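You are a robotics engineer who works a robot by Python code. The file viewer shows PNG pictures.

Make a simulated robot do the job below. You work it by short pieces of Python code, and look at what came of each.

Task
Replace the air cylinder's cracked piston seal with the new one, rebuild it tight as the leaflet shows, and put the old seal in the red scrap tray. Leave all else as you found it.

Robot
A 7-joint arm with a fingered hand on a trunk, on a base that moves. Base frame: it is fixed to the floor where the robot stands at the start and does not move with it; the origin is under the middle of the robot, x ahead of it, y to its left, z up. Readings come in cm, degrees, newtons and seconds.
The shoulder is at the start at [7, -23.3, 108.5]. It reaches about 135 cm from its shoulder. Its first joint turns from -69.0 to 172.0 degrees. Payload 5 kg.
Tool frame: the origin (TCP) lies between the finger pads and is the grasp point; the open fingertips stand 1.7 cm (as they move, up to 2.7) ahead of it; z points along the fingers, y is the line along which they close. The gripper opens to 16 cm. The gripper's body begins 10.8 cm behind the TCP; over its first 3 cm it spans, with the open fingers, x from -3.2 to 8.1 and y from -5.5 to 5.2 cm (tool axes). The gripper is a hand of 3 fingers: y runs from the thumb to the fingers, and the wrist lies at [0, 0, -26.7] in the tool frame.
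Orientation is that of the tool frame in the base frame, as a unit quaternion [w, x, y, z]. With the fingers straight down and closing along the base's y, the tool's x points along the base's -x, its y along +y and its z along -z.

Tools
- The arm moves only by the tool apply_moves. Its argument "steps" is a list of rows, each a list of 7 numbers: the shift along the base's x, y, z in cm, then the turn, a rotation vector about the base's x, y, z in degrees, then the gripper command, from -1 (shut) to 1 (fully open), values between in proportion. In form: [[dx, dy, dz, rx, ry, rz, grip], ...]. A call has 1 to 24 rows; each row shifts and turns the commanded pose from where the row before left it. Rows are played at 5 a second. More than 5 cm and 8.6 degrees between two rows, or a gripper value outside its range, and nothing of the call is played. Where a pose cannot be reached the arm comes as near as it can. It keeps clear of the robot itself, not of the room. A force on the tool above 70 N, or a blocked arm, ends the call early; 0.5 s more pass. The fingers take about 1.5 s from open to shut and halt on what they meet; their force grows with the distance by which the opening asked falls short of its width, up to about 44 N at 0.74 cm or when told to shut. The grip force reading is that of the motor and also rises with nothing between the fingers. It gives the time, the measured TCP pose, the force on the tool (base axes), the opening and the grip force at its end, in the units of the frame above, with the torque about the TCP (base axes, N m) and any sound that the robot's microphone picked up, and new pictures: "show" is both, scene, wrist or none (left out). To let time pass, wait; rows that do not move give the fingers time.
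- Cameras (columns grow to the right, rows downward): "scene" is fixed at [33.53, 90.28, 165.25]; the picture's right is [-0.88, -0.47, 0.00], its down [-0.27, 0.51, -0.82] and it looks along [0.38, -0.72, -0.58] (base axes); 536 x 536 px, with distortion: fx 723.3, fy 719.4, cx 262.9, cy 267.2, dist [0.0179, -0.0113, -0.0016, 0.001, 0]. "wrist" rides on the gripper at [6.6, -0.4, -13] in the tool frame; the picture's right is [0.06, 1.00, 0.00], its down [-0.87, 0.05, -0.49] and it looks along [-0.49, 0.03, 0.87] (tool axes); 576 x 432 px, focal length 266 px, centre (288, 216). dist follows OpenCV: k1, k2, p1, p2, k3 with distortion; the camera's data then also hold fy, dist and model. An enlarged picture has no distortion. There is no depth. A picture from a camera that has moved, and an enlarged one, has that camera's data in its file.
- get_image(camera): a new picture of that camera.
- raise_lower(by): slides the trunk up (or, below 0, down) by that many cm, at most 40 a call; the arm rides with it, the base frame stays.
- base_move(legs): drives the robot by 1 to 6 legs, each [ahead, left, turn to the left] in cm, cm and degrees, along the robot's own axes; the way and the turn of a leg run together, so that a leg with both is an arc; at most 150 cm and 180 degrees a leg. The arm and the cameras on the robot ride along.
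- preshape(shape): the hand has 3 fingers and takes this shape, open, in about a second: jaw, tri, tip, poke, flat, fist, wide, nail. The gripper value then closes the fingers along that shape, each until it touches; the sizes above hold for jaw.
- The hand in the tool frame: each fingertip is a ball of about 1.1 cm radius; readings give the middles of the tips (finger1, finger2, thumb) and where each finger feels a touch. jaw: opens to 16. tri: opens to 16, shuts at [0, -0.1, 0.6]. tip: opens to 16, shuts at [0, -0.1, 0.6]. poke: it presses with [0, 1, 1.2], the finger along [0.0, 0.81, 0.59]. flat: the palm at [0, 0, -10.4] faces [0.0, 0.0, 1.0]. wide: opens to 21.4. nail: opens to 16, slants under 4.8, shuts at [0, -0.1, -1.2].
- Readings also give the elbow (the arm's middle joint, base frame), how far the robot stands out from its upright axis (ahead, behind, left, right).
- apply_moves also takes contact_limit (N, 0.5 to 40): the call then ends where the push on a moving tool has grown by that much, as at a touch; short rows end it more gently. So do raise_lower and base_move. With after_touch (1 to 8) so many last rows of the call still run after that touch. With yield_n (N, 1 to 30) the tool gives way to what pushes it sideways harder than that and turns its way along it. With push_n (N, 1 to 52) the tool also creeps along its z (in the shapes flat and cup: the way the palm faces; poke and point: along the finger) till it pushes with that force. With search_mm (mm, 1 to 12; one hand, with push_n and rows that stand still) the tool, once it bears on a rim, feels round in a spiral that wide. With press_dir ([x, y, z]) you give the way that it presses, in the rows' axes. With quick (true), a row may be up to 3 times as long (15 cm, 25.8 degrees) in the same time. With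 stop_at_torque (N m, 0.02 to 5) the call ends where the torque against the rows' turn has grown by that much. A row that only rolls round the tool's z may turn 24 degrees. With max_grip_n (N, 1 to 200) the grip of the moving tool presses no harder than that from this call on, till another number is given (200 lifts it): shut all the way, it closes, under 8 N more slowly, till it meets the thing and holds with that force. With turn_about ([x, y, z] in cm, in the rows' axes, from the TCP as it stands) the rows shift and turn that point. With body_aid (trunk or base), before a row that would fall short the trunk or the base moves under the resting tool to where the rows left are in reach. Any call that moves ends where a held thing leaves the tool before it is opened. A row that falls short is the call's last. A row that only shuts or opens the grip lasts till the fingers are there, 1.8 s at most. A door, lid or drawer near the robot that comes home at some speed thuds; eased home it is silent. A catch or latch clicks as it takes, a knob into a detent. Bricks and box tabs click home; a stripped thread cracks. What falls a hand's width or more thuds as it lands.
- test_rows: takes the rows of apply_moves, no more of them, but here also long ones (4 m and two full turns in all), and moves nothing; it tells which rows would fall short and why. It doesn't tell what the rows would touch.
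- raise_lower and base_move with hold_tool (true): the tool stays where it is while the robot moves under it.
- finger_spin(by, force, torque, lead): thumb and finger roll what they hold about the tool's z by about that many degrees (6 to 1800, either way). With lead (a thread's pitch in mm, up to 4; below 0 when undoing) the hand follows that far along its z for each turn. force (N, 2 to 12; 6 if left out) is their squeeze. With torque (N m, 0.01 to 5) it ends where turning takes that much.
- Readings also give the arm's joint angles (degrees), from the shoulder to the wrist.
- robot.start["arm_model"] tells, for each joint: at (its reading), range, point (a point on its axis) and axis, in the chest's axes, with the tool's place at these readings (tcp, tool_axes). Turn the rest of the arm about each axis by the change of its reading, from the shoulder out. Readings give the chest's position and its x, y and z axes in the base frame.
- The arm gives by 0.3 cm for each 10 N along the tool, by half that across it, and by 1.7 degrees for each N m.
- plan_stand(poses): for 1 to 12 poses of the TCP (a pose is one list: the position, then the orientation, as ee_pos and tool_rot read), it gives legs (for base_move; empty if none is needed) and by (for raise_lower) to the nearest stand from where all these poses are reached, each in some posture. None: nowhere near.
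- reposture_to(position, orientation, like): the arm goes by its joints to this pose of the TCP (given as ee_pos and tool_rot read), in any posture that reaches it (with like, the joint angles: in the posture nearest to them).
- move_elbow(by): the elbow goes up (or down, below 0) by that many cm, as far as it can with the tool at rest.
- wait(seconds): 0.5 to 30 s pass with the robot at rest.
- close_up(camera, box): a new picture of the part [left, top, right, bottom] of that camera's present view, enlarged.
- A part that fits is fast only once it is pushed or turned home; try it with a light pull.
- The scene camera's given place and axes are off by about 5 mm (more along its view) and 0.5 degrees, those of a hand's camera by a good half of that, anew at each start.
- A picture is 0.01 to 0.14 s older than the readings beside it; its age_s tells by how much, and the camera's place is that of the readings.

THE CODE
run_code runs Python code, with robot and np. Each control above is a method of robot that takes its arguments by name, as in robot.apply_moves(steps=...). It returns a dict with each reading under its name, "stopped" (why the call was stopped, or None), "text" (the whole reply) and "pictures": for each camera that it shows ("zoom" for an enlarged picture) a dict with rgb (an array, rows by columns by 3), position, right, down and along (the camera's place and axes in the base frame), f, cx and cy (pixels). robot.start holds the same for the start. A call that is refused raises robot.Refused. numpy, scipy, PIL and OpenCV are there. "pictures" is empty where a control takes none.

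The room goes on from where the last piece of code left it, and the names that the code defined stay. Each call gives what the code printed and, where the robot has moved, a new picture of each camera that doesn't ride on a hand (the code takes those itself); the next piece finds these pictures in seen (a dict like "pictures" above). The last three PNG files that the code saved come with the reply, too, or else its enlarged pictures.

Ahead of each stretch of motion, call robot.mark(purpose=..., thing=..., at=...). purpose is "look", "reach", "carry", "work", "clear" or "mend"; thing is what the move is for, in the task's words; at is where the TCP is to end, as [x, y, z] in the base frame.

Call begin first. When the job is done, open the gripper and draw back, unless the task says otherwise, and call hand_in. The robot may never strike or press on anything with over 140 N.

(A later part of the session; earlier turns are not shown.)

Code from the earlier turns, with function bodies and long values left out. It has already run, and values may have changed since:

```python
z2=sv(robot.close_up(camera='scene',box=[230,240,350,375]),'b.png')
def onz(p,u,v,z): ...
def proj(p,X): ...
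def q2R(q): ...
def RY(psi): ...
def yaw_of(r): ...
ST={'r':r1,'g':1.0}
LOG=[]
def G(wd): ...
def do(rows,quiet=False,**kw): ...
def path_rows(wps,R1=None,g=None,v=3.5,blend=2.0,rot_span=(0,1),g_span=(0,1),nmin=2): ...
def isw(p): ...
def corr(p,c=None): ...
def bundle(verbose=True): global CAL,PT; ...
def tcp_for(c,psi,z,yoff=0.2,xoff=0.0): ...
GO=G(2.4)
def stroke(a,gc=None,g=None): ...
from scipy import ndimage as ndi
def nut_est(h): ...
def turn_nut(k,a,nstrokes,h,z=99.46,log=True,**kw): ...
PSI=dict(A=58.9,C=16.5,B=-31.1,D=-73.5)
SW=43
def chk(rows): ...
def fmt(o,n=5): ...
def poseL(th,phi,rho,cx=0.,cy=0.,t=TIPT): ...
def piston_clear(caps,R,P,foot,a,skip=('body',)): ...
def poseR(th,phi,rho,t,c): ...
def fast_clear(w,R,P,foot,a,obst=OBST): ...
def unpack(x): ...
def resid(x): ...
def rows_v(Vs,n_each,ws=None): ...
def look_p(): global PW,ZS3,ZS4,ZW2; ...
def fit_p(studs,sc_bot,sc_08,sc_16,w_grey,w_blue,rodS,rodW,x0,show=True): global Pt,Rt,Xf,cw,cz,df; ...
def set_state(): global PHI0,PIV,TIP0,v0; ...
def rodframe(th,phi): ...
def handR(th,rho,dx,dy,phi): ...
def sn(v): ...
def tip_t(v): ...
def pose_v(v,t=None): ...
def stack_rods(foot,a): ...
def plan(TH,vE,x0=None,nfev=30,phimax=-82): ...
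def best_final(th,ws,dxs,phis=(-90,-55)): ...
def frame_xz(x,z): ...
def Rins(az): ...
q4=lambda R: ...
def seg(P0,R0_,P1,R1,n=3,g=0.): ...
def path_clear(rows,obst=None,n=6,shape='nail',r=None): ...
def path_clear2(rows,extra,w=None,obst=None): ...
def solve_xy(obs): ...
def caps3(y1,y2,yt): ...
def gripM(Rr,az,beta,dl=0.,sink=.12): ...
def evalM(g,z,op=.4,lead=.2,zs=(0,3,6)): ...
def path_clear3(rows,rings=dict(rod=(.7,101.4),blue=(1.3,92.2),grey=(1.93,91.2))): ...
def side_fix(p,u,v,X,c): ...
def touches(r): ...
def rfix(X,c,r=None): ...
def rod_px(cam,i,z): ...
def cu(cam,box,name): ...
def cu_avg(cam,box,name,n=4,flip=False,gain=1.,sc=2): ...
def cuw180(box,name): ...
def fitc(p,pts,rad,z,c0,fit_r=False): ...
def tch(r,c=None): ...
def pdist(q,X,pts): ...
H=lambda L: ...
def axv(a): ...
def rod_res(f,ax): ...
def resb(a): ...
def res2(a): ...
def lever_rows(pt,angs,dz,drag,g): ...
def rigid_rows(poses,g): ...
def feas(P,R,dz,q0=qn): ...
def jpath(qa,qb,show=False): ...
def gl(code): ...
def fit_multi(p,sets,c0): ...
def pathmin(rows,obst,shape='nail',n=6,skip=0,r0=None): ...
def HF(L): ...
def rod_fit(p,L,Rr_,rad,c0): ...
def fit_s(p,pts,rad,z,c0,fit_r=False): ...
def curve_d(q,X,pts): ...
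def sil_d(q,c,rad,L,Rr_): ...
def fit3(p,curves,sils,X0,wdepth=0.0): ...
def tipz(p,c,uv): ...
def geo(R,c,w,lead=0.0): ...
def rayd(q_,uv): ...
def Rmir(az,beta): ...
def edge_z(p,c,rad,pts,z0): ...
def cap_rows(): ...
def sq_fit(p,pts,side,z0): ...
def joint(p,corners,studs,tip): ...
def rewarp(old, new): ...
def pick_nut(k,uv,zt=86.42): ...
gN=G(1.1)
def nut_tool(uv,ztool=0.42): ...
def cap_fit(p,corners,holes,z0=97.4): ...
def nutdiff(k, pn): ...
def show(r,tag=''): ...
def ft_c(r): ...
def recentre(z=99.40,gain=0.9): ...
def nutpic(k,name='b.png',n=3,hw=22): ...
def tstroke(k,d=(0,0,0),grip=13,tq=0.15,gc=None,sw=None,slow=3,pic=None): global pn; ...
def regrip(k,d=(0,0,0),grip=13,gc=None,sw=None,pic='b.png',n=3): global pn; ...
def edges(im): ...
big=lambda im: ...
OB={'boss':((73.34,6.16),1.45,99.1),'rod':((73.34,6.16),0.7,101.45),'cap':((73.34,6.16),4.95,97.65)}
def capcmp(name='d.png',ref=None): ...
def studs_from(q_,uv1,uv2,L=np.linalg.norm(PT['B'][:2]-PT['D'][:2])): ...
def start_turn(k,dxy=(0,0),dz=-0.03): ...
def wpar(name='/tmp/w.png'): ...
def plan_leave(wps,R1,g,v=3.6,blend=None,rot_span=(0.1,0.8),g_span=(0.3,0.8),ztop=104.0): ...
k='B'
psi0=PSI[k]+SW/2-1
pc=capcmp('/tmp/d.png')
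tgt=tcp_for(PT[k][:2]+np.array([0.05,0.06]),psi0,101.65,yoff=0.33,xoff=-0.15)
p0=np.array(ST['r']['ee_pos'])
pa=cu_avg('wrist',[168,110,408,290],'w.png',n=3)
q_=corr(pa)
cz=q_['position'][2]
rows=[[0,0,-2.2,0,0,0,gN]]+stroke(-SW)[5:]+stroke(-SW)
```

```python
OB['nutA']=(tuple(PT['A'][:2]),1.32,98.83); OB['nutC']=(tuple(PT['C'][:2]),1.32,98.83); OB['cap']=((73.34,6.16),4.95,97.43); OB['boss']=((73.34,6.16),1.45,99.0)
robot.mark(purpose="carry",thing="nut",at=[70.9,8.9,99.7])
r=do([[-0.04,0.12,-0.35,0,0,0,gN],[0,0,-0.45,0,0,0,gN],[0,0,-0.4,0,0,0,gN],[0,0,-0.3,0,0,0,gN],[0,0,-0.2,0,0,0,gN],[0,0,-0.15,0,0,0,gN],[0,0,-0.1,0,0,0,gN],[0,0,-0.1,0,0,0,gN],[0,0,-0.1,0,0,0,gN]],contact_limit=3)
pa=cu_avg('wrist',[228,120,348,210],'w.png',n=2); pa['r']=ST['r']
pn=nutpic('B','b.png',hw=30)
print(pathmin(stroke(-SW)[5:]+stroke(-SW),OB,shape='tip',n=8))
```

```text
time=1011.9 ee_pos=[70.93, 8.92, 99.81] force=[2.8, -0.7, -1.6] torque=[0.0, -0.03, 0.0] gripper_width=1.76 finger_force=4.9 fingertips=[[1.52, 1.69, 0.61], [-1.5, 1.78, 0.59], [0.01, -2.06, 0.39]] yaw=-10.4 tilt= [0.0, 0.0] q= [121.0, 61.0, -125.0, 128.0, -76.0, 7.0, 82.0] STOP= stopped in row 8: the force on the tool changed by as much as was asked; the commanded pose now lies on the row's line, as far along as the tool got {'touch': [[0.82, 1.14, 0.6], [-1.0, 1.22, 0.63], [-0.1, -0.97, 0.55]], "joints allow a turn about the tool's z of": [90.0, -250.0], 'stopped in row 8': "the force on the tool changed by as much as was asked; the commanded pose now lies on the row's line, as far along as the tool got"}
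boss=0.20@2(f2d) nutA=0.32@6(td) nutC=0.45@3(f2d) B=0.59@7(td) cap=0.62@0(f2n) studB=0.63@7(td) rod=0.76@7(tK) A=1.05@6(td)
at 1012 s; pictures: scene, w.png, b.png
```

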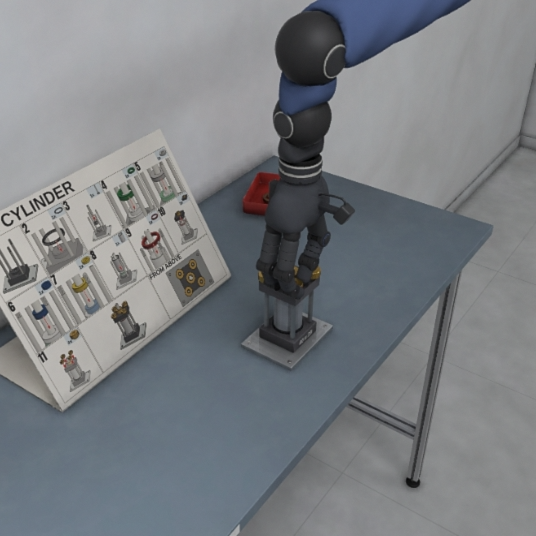

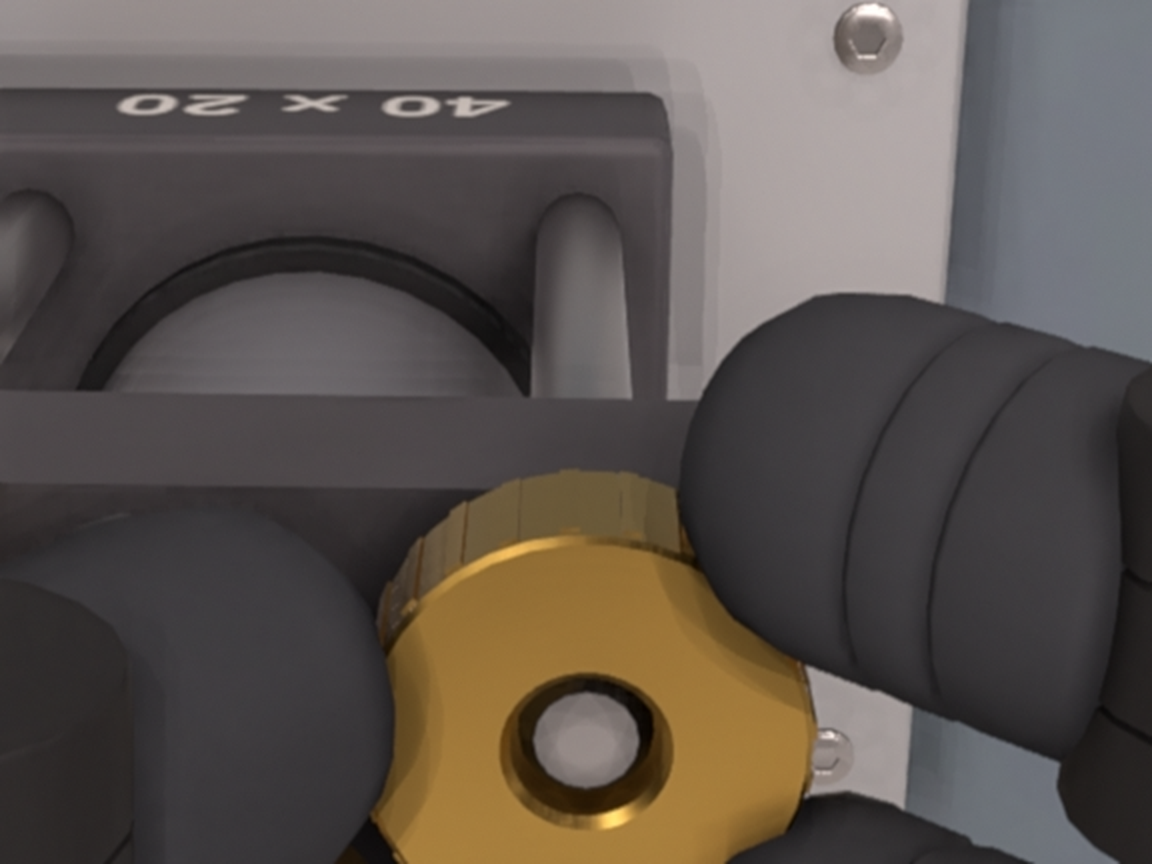

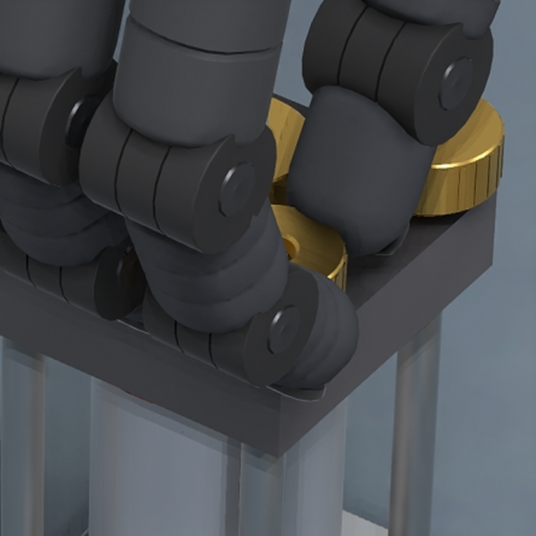

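```python
r=start_turn('B',(-0.04,0.09),-0.1)
h=99.2; NS=1
h=turn_nut('B',-SW,9,h,z=99.52); NS+=9
pa=cu_avg('wrist',[228,120,348,210],'w.png',n=2); pa['r']=ST['r']
pn=nutpic('B','b.png',hw=30)
```

```text
1012.9 [70.98, 9.01, 99.76] yaw -52.4 F [-0.7, -0.7, -0.8] Tz 0.03 w 1.61 ff 12.8 c [-0.11  0.22] R 2.09  
t=1018.1 h~99.16 pos=[71.0, 8.96, 99.45] F=[-4.0, 2.4, -0.3] Tz=0.03 ff=12.8 yaw=-52.4 est=[[-0.14, 0.01], [-0.17, 0.26]] stop=None
t=1024.2 h~99.13 pos=[70.92, 8.77, 99.57] F=[-5.0, 3.2, -0.1] Tz=0.03 ff=12.9 yaw=-52.5 est=[[-0.03, 0.04], [0.03, 0.24]] stop=None
t=1030.2 h~99.09 pos=[71.08, 8.95, 99.55] F=[-3.4, 1.5, 1.2] Tz=0.01 ff=13.0 yaw=-53.0 est=[[0.03, 0.22], [0.04, 0.37]] stop=None
at 1030 s; pictures: scene, x.png, w.png, b.png
```

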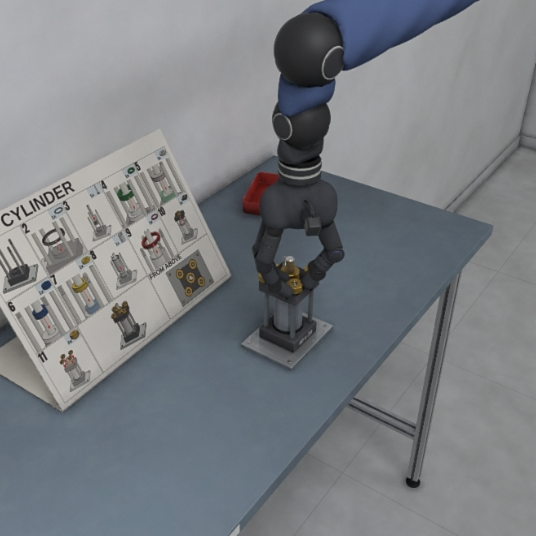

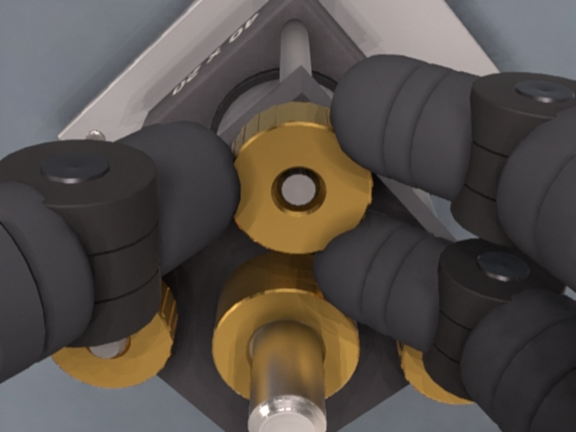

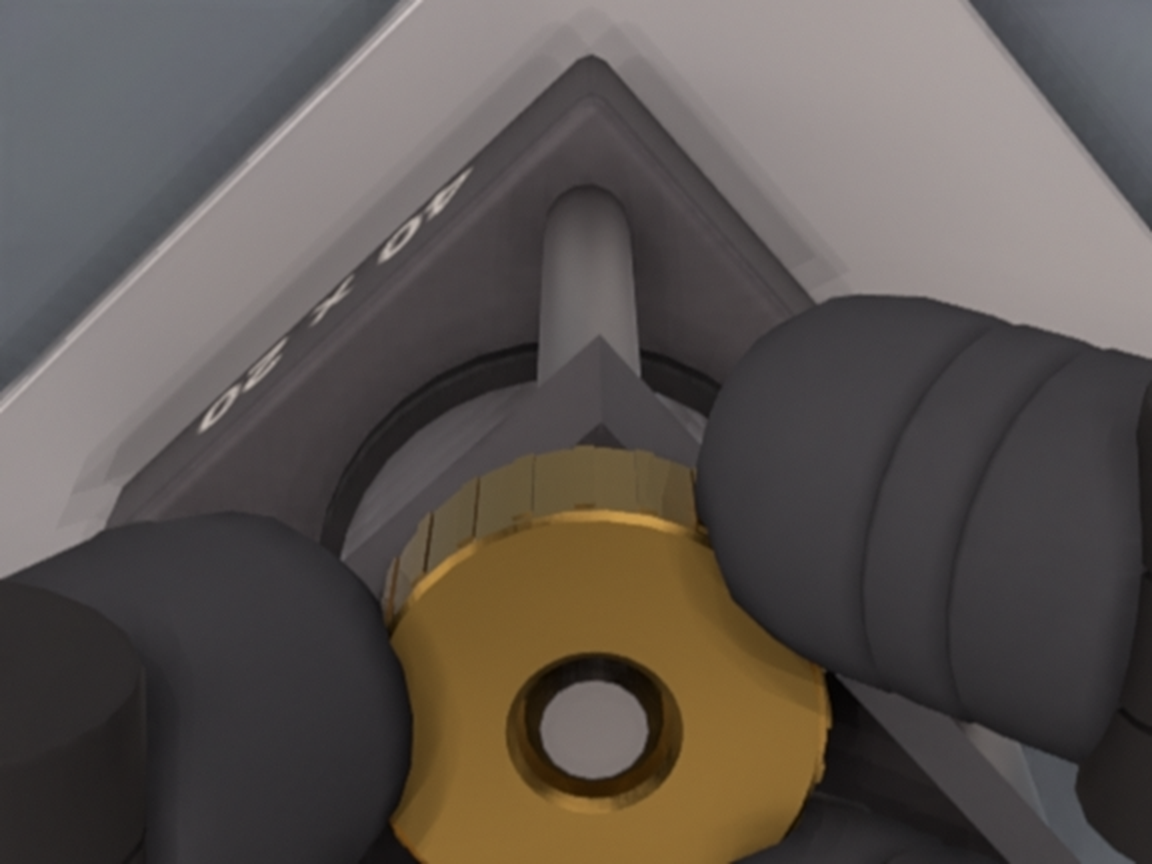

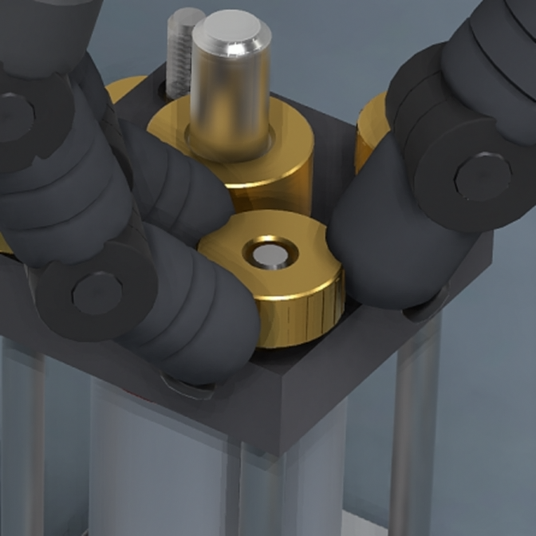

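```python
def rimz(k,p,angs=(-10,0,10,20,30)):
    q=corr(p);g=ndi.gaussian_filter(p['rgb'].astype(float).sum(2),0.8)
    zs_=np.arange(98.6,99.35,0.002);d=q['position'][:2]-PT[k][:2];d/=np.linalg.norm(d); hs=[]
    for an in np.radians(angs):
        dd=np.array([d[0]*np.cos(an)-d[1]*np.sin(an),d[0]*np.sin(an)+d[1]*np.cos(an)])
        v=0
        for e in np.linspace(-0.06,0.06,5):
            de=np.array([dd[0]*np.cos(e)-dd[1]*np.sin(e),dd[0]*np.sin(e)+dd[1]*np.cos(e)])
            uv=proj(q,np.c_[np.tile(PT[k][:2]+1.27*de,(len(zs_),1)),zs_]); v=v+ndi.map_coordinates(g,[uv[:,1],uv[:,0]],order=3)
        hs.append(zs_[np.argmax(v)])
    return np.array(hs)
RIM0={k_:rimz(k_,z2) for k_ in 'ABC'}; print(RIM0)
print('B',np.round(rimz('B',pn)-RIM0['B'],3))
for z_ in (99.48,99.46,99.44,99.42,99.40,99.38):
    if abs(ST['r']['torque'][2])<0.15:
        h=turn_nut('B',-SW,3,h,z=z_); NS+=3
        pn=nutpic('B','/tmp/b.png',hw=30,n=1); print('  NS',NS,np.round(rimz('B',pn)-RIM0['B'],3))
pc=capcmp()
```

```text
{'A': array([98.832, 98.824, 98.822, 98.818, 98.82 ]), 'B': array([98.826, 98.81 , 98.804, 98.798, 98.79 ]), 'C': array([98.826, 98.818, 98.814, 98.806, 98.806])}
B [0.436 0.262 0.26  0.258 0.26 ]
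t=1035.5 h~99.06 pos=[71.1, 8.79, 100.16] F=[-0.4, 2.8, 6.9] Tz=-0.02 ff=13.4 yaw=-52.3 est=[[-0.07, -0.08], [0.04, 0.28]] stop=None
  NS 13 [0.52  0.222 0.222 0.222 0.22 ]
t=1041.8 h~99.02 pos=[70.86, 8.72, 99.13] F=[-7.9, 0.1, 5.4] Tz=0.14 ff=12.7 yaw=-51.7 est=[] stop=None
  NS 16 [-0.226  0.368  0.356  0.354  0.354]
t=1048.1 h~98.99 pos=[71.06, 8.81, 99.36] F=[-7.7, -0.1, 1.7] Tz=0.0 ff=8.8 yaw=-52.7 est=[[-0.0, 0.28], [0.14, 0.48]] stop=None
  NS 19 [0.074 0.344 0.342 0.342 0.342]
t=1054.4 h~98.95 pos=[71.03, 8.57, 99.66] F=[-12.4, 2.9, 29.1] Tz=2.32 ff=7.6 yaw=-51.6 est=[[0.03, -0.03]] stop=None
  NS 22 [0.226 0.322 0.322 0.322 0.322]
at 1055 s; pictures: scene, b.png, b0.png, d.png
```

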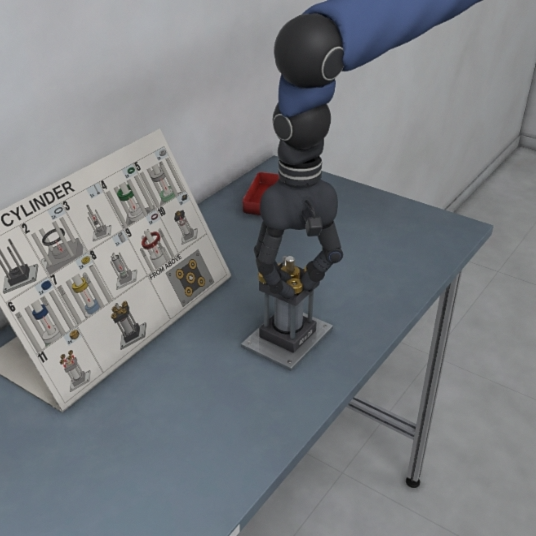

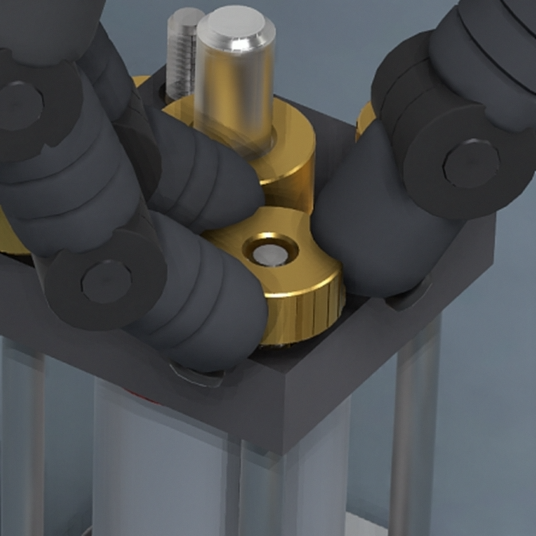

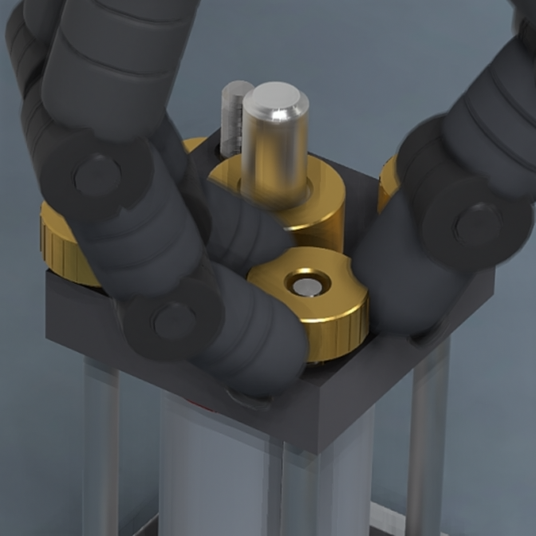

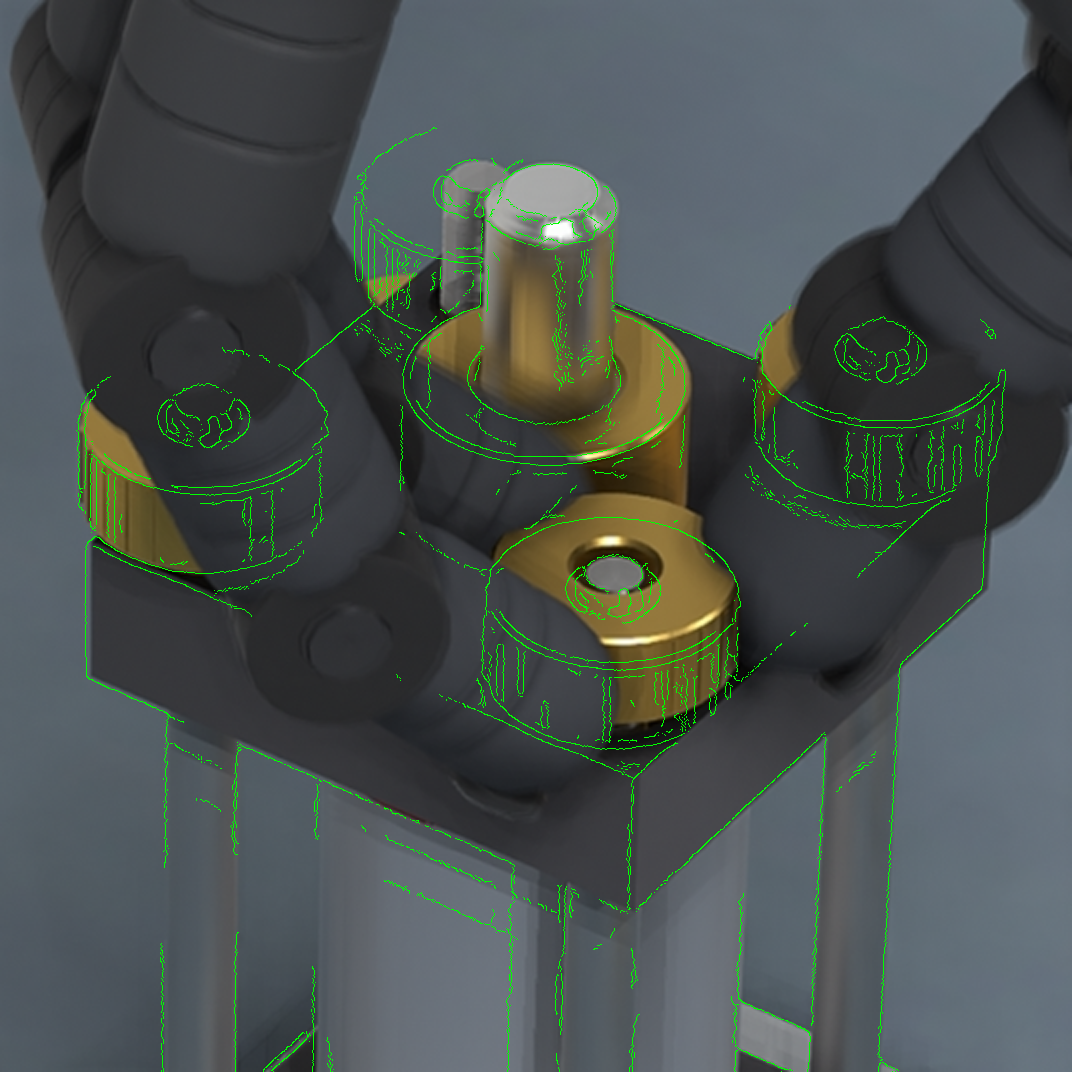

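```python
for r in LOG[-8:]:
    print(r['time'],r['ee_pos'],'yaw',round(yaw_of(r),1),'F',r['force'],'T',r['torque'],'w',r['gripper_width'],'ff',r['finger_force'],'q',r['joint angles'],'chest',r['chest position'],r.get('heard'),'\n    ',r['fingertips'],r.get('touch'))
print(LOG[-1]['text'])
r=robot.wait(seconds=0.5); ST['r']=r; print(r['text'])
pa=cu_avg('wrist',[168,110,408,290],'w.png',n=2); pa['r']=ST['r']
pn=nutpic('B','b.png',hw=30)
```

```text
1012.9 [70.98, 9.01, 99.76] yaw -52.4 F [-0.7, -0.7, -0.8] T [-0.01, 0.02, 0.03] w 1.61 ff 12.8 q [119.6, 61.3, -122.7, 128.3, -76.8, 6.8, 123.7] chest [9.05, 37.66, 132.52] None 
     [[1.51, 1.55, 0.61], [-1.5, 1.78, 0.59], [0.04, -1.86, 0.35]] [[0.81, 1.06, 0.61], [-1.07, 1.14, 0.6], [-0.06, -0.99, 0.41]]
1018.1 [71.0, 8.96, 99.45] yaw -52.4 F [-4.0, 2.4, -0.3] T [-0.01, -0.01, 0.03] w 1.86 ff 12.8 q [119.1, 61.6, -122.3, 128.1, -77.0, 6.7, 123.3] chest [9.09, 37.81, 132.39] None 
     [[1.54, 1.75, 0.46], [-1.5, 1.78, 0.59], [0.04, -1.86, 0.35]] [[0.89, 1.23, 0.55], [-0.95, 1.11, 0.67], [-0.1, -1.06, 0.45]]
1024.2 [70.92, 8.77, 99.57] yaw -52.5 F [-5.0, 3.2, -0.1] T [0.02, 0.02, 0.03] w 1.93 ff 12.9 q [119.1, 61.6, -122.3, 128.0, -77.2, 6.8, 123.5] chest [9.19, 37.69, 132.36] None 
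     [[1.52, 1.9, 0.45], [-1.5, 1.81, 0.45], [-0.04, -1.84, 0.38]] [[0.93, 1.18, 0.51], [-0.83, 1.21, 0.54], [0.09, -0.84, 0.42]]
1030.2 [71.08, 8.95, 99.55] yaw -53.0 F [-3.4, 1.5, 1.2] T [0.0, -0.02, 0.01] w 1.83 ff 13.0 q [118.7, 61.7, -121.9, 127.9, -77.2, 6.8, 123.8] chest [9.03, 37.73, 132.47] None 
     [[1.46, 1.73, 0.54], [-1.46, 1.64, 0.51], [0.06, -1.9, 0.37]] [[0.97, 1.07, 0.61], [-0.76, 1.21, 0.47], [0.05, -0.95, 0.35]]
1035.5 [71.1, 8.79, 100.16] yaw -52.3 F [-0.4, 2.8, 6.9] T [-0.15, 0.05, -0.02] w 1.62 ff 13.4 q [119.3, 61.7, -121.9, 127.7, -77.3, 7.1, 122.9] chest [8.8, 37.73, 132.46] None 
     [[1.43, 1.62, 0.42], [-1.5, 1.25, 0.44], [-0.05, -1.11, -0.03]] [[0.92, 1.3, 1.54], None, [0.1, -1.03, 0.93]]
1041.8 [70.86, 8.72, 99.13] yaw -51.7 F [-7.9, 0.1, 5.4] T [0.08, -0.07, 0.14] w 1.87 ff 12.7 q [118.2, 61.7, -121.9, 127.8, -77.1, 6.3, 122.5] chest [8.82, 37.72, 132.42] None 
     [[1.48, 1.51, 0.46], [-1.45, 1.4, 0.36], [0.01, -1.56, 0.23]] [[1.15, 1.32, 0.36], [-1.0, 1.15, 0.22], [-0.06, -0.83, 0.16]]
1048.1 [71.06, 8.81, 99.36] yaw -52.7 F [-7.7, -0.1, 1.7] T [0.03, -0.15, 0.0] w 1.38 ff 8.8 q [118.9, 61.5, -121.9, 127.8, -77.4, 6.8, 123.6] chest [8.99, 37.67, 132.27] None 
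     [[1.48, 1.51, 0.46], [-1.49, 1.06, 0.36], [-0.01, -1.71, 0.42]] [[1.13, 1.19, 0.53], [-1.34, 0.79, 0.34], [-0.01, -1.06, 0.26]]
1054.4 [71.03, 8.57, 99.66] yaw -51.6 F [-12.4, 2.9, 29.1] T [0.61, 0.59, 2.32] w 1.34 ff 7.6 q [118.4, 62.1, -121.5, 127.5, -77.3, 7.2, 121.7] chest [8.98, 37.7, 132.58] None 
     [[1.42, 1.71, 0.61], [-1.53, 1.1, 0.49], [-0.08, -1.6, 0.28]] None
time: 1054.4
ee_pos: [71.03, 8.57, 99.66]
tool_rot: [-0.008, 0.435, 0.9, 0.002]
force: [-12.4, 2.9, 29.1]
torque: [0.61, 0.59, 2.32]
gripper_width: 1.34
finger_force: 7.6
shape: tip
fingertips: [[1.42, 1.71, 0.61], [-1.53, 1.1, 0.49], [-0.08, -1.6, 0.28]]
joint angles: [118.4, 62.1, -121.5, 127.5, -77.3, 7.2, 121.7]
elbow: [51.52, -27.95, 144.99]
joints allow a turn about the tool's z of: [50.0, -290.0]
trunk travel left (down, up): [-71.4, 22.6]
robot x, y, heading: [8.52, 38.27, 7.8]
stands out: [65.1, 28.0, 28.0, 81.5]
chest position: [8.98, 37.7, 132.58]
chest axes: [[0.991, 0.1335, -0.0026], [-0.1335, 0.991, 0.0049], [0.0033, -0.0045, 1.0]]
time: 1056.2
ee_pos: [71.21, 8.66, 99.27]
tool_rot: [-0.002, 0.441, 0.898, 0.001]
force: [-4.3, 0.8, 1.8]
mean force: [-4.93, 1.03, 6.21]
torque: [0.0, -0.21, 0.02]
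gripper_width: 1.25
finger_force: 3.6
shape: tip
fingertips: [[1.42, 1.71, 0.61], [-1.46, 1.28, 0.45], [-0.01, -1.71, 0.45]]
touch: [[1.05, 1.32, 0.64], -, [0.11, -0.87, 0.4]]
joint angles: [118.2, 62.0, -121.6, 127.6, -77.2, 6.4, 122.7]
elbow: [51.38, -27.84, 144.73]
trunk travel left (down, up): [-71.4, 22.6]
robot x, y, heading: [8.52, 38.27, 7.8]
stands out: [65.1, 28.0, 28.0, 81.4]
chest position: [8.88, 37.78, 132.63]
chest axes: [[0.991, 0.1335, -0.0022], [-0.1335, 0.991, 0.0047], [0.0028, -0.0044, 1.0]]
at 1056 s; pictures: scene, w.png, b.png
```

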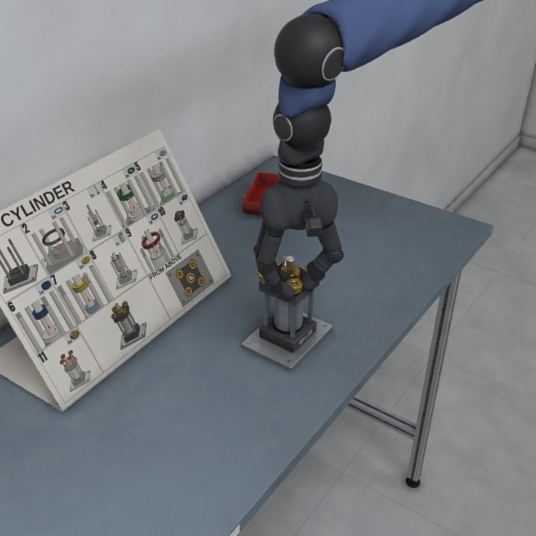

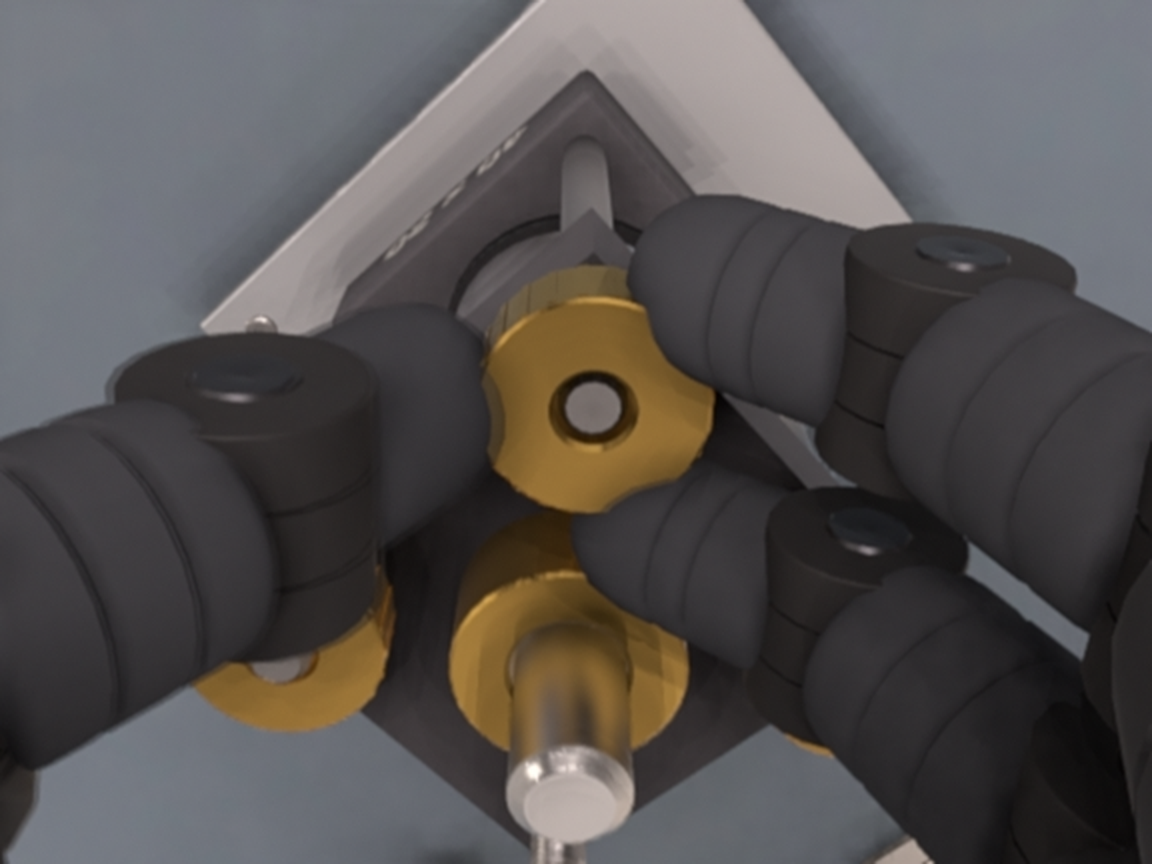

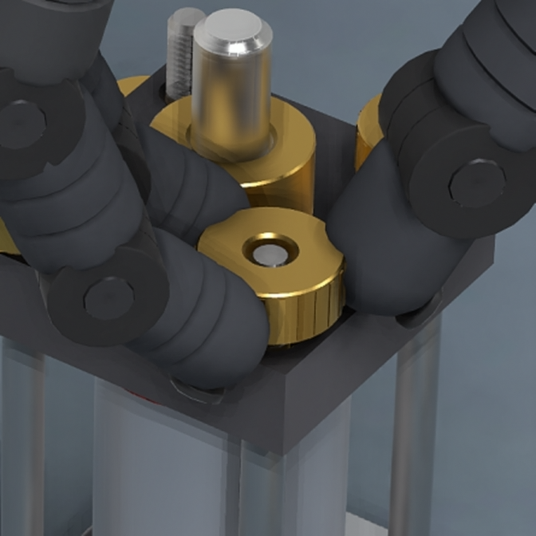

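```python
robot.mark(purpose="mend",thing="nut",at=[70.95,8.9,99.55])
r=do([[0,0,0.05,0,0,0,GO],[-0.1,0.1,0.1,0,0,8,GO],[-0.08,0.1,0.08,0,0,8,GO],[0,0,0,0,0,5,GO]],quiet=True); show(r)
print(r['text'])
pa=cu_avg('wrist',[168,110,408,290],'w.png',n=2); pa['r']=ST['r']
pn=nutpic('B','b.png',hw=30); print(np.round(rimz('B',pn)-RIM0['B'],3))
pc=capcmp()
```

```text
1058.7 [70.95, 8.91, 99.38] yaw -32.2 F [-0.7, 0.9, -0.5] Tz -0.02 w 2.54 ff 0.1 c [-0.12  0.16] R 2.63  
time: 1058.7
ee_pos: [70.95, 8.91, 99.38]
tool_rot: [-0.001, 0.277, 0.961, 0.0]
force: [-0.7, 0.9, -0.5]
torque: [-0.02, 0.0, -0.02]
gripper_width: 2.54
finger_force: 0.1
shape: tip
fingertips: [[1.48, 2.24, 0.58], [-1.46, 2.42, 0.75], [0.05, -2.46, 0.6]]
joint angles: [118.5, 61.6, -122.0, 128.1, -77.1, 6.3, 103.2]
elbow: [51.97, -27.92, 145.14]
joints allow a turn about the tool's z of: [70.0, -270.0]
trunk travel left (down, up): [-71.6, 22.4]
robot x, y, heading: [8.53, 38.27, 7.8]
stands out: [64.8, 28.0, 28.0, 81.2]
chest position: [9.0, 37.64, 132.58]
chest axes: [[0.991, 0.1337, -0.0034], [-0.1337, 0.991, 0.005], [0.004, -0.0045, 1.0]]
[0.522 0.322 0.322 0.32  0.322]
at 1059 s; pictures: scene, b.png, b0.png, d.png
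```

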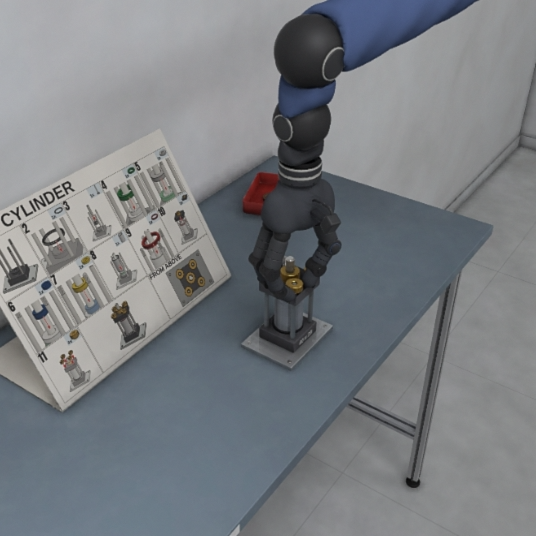

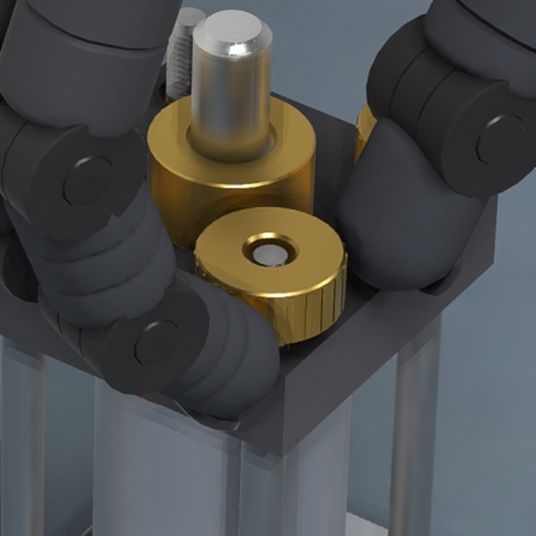

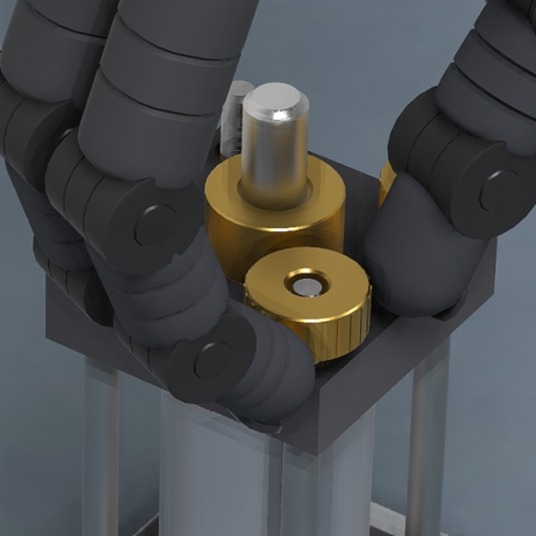

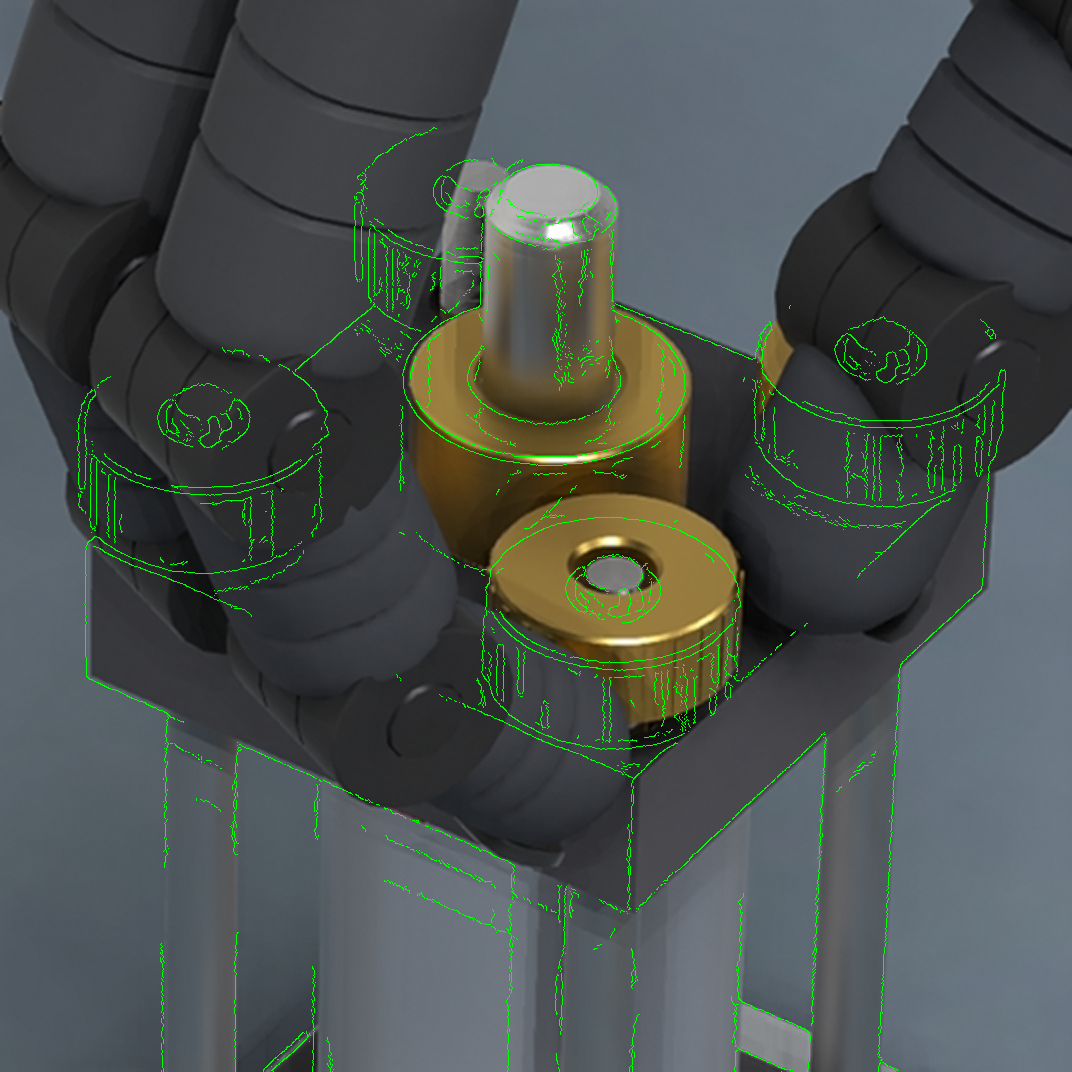

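```python
PSI['B']=-29.3; SWk=dict(A=39,B=39,C=43,D=41); GC2=G(1.6)
def about(): return [float(x) for x in q2R(ST['r']['tool_rot']).apply([0,0.2,0])]
def run_strokes(k,n,z,gc=None,gain=0.4,lim=15,h_=None,want=(0.03,0.2)):
    gc=GC2 if gc is None else gc; sw=SWk[k]; r=ST['r']; d=np.zeros(3)
    if ST['g']<GO-1e-3:
        e,al=nut_est(h); es=list(al)+[ft_c(r)[0]]
        err=np.clip(np.mean(es,0)-np.array(want),-.2,.2)*gain; d=q2R(r['tool_rot']).apply([*err,0])
    d[2]=float(np.clip(0.4*(z-r['ee_pos'][2]),-0.08,0.08))
    a=(PSI[k]+sw/2-yaw_of(r)+180)%360-180
    f=[.3,.42,.28] if a>30 else [.5,.5]
    rows=([[0,0,0,0,0,-0.5,GO]] if ST['g']<GO-1e-3 else [[0,0,0,0,0,-0.5,GO]][:0])
    rows+=[[*(d*x),0,0,(a+(1.0 if len(rows) else 0.5))*x,GO] for x in f]+[[0,0,0,0,0,-0.5,gc]]+[[0,0,0,0,0,-sw*x,gc] for x in (.3,.42,.28)]
    for j in range(n-1): rows+=stroke(-sw,gc=gc)
    r=do(rows,quiet=True,turn_about=about(),contact_limit=lim,max_grip_n=13); show(r,'d %s'%np.round(d,2)); return r
print(stroke(-39))
robot.mark(purpose="work",thing="nut",at=[71.0,8.9,99.4])
h=99.14
r=run_strokes('B',2,99.42)
pn=nutpic('B','b.png',hw=30,n=2); print(np.round(rimz('B',pn)-RIM0['B'],3))
pa=cu_avg('wrist',[168,110,408,290],'w.png',n=2); pa['r']=ST['r']
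```

```text
[[0, 0, 0, 0, 0, np.float64(-0.5), -0.7], [0, 0, 0, 0, 0, 11.7, -0.7], [0, 0, 0, 0, 0, 16.38, -0.7], [0, 0, 0, 0, 0, 10.920000000000002, -0.7], [0, 0, 0, 0, 0, np.float64(0.5), -0.83125], [0, 0, 0, 0, 0, -11.7, -0.83125], [0, 0, 0, 0, 0, -16.38, -0.83125], [0, 0, 0, 0, 0, -10.920000000000002, -0.83125]]
d [0.   0.   0.02] 1061.7 [71.07, 8.85, 99.47] yaw -10.7 F [-0.3, -2.3, 0.1] Tz -0.05 w 2.01 ff 12.6 c [-0.07  0.23] R 2.13 stopped in row 13: the held thing left the to 
[0.158 0.452 0.424 0.55  0.558]
at 1062 s; pictures: scene, b.png, w.png
```

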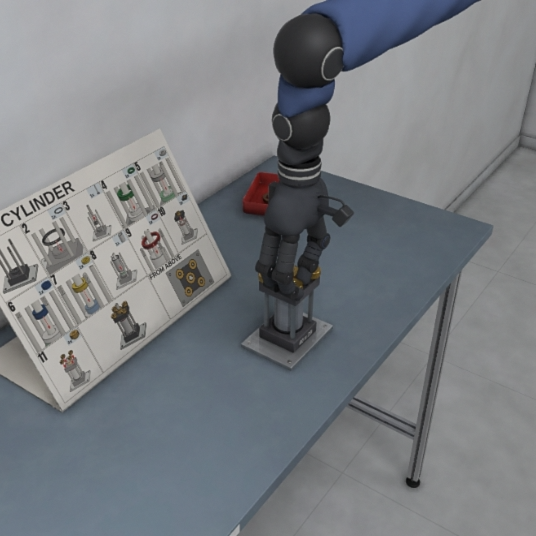

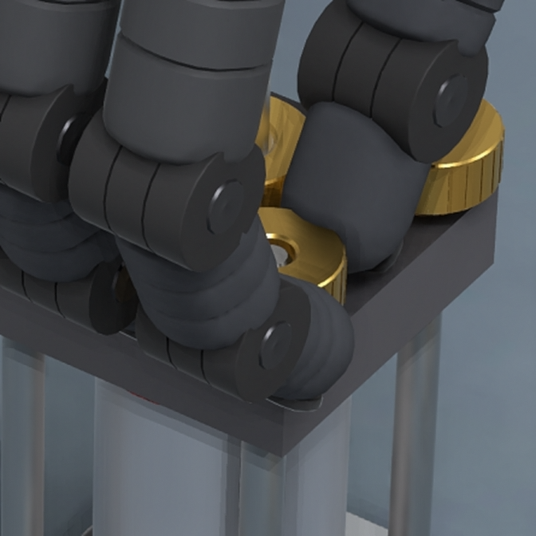

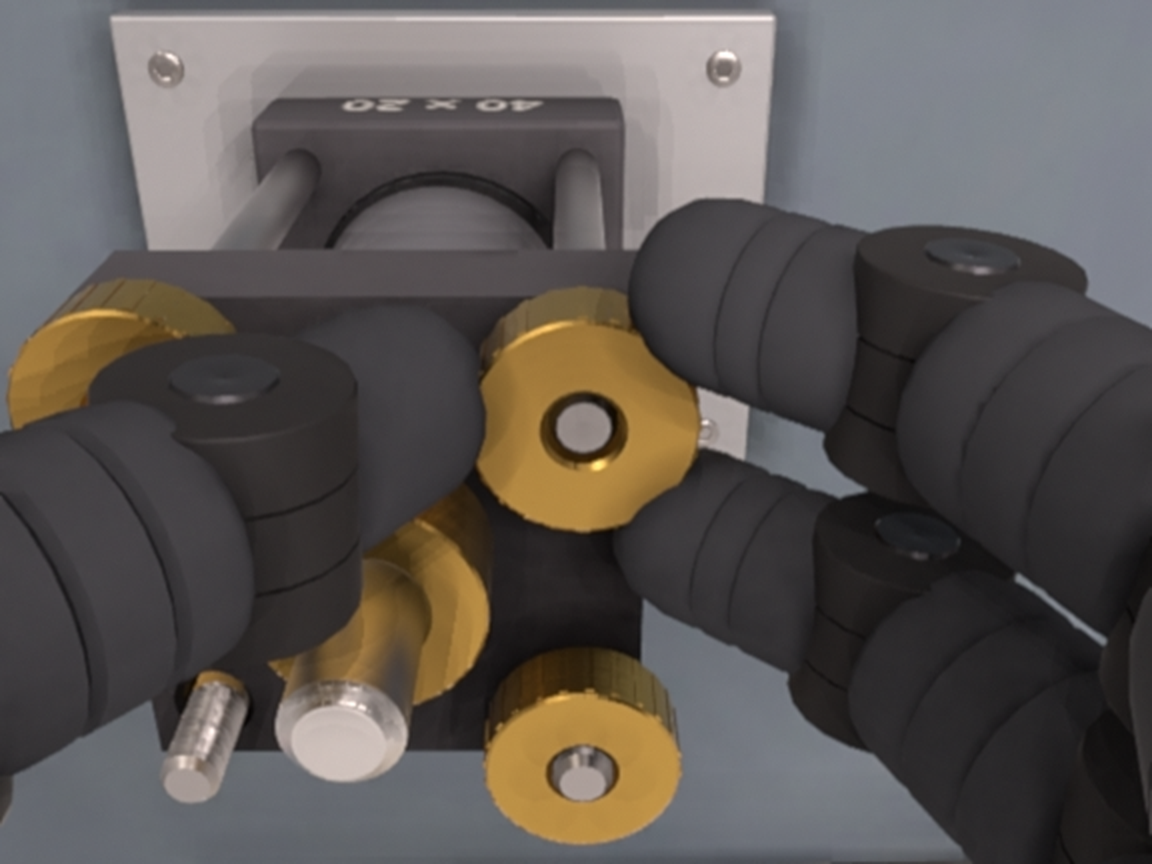

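```python
print(ST['r']['stopped'])
sw=SWk['B']; a=(PSI['B']-sw/2-yaw_of(ST['r']))
r=do([[0,0,0,0,0,a*x,GC2] for x in (.3,.42,.28)],quiet=True,turn_about=about(),contact_limit=15); show(r)
def Bz(name='/tmp/b1.png'):
    p=nutpic('B',name,hw=30,n=1); return np.round(np.median((rimz('B',p)-RIM0['B'])[1:]),3)
print('   dz',Bz())
for i in range(3):
    r=run_strokes('B',1,99.42); print('   dz',Bz())
    if r['stopped'] or ft_c(r)[1]<2.0: break
```

```text
stopped in row 13: the held thing left the tool; the commanded pose is now the measured one
 1062.7 [70.86, 8.9, 99.34] yaw -49.5 F [-1.0, -1.4, 0.6] Tz -0.01 w 2.0 ff 12.7 c [-0.07  0.23] R 2.13  
   dz 0.298
d [ 0.04 -0.02  0.03] 1064.8 [70.95, 8.91, 99.46] yaw -48.8 F [1.1, -2.6, 1.1] Tz 0.01 w 1.81 ff 13.3 c [-0.    0.26] R 2.16  
   dz 0.284
d [ 0.   -0.02 -0.02] 1066.9 [70.99, 8.9, 99.51] yaw -48.8 F [-3.0, 0.5, 0.3] Tz 0.05 w 1.69 ff 9.7 c [0.1  0.25] R 2.15  
   dz 0.274
d [ 0.01  0.   -0.04] 1069.0 [71.0, 8.92, 99.41] yaw -48.7 F [0.0, -2.5, 0.2] Tz 0.0 w 1.71 ff 8.2 c [0.1  0.25] R 2.15  
   dz 0.26
at 1069 s; pictures: scene, x.png, b1.png
```

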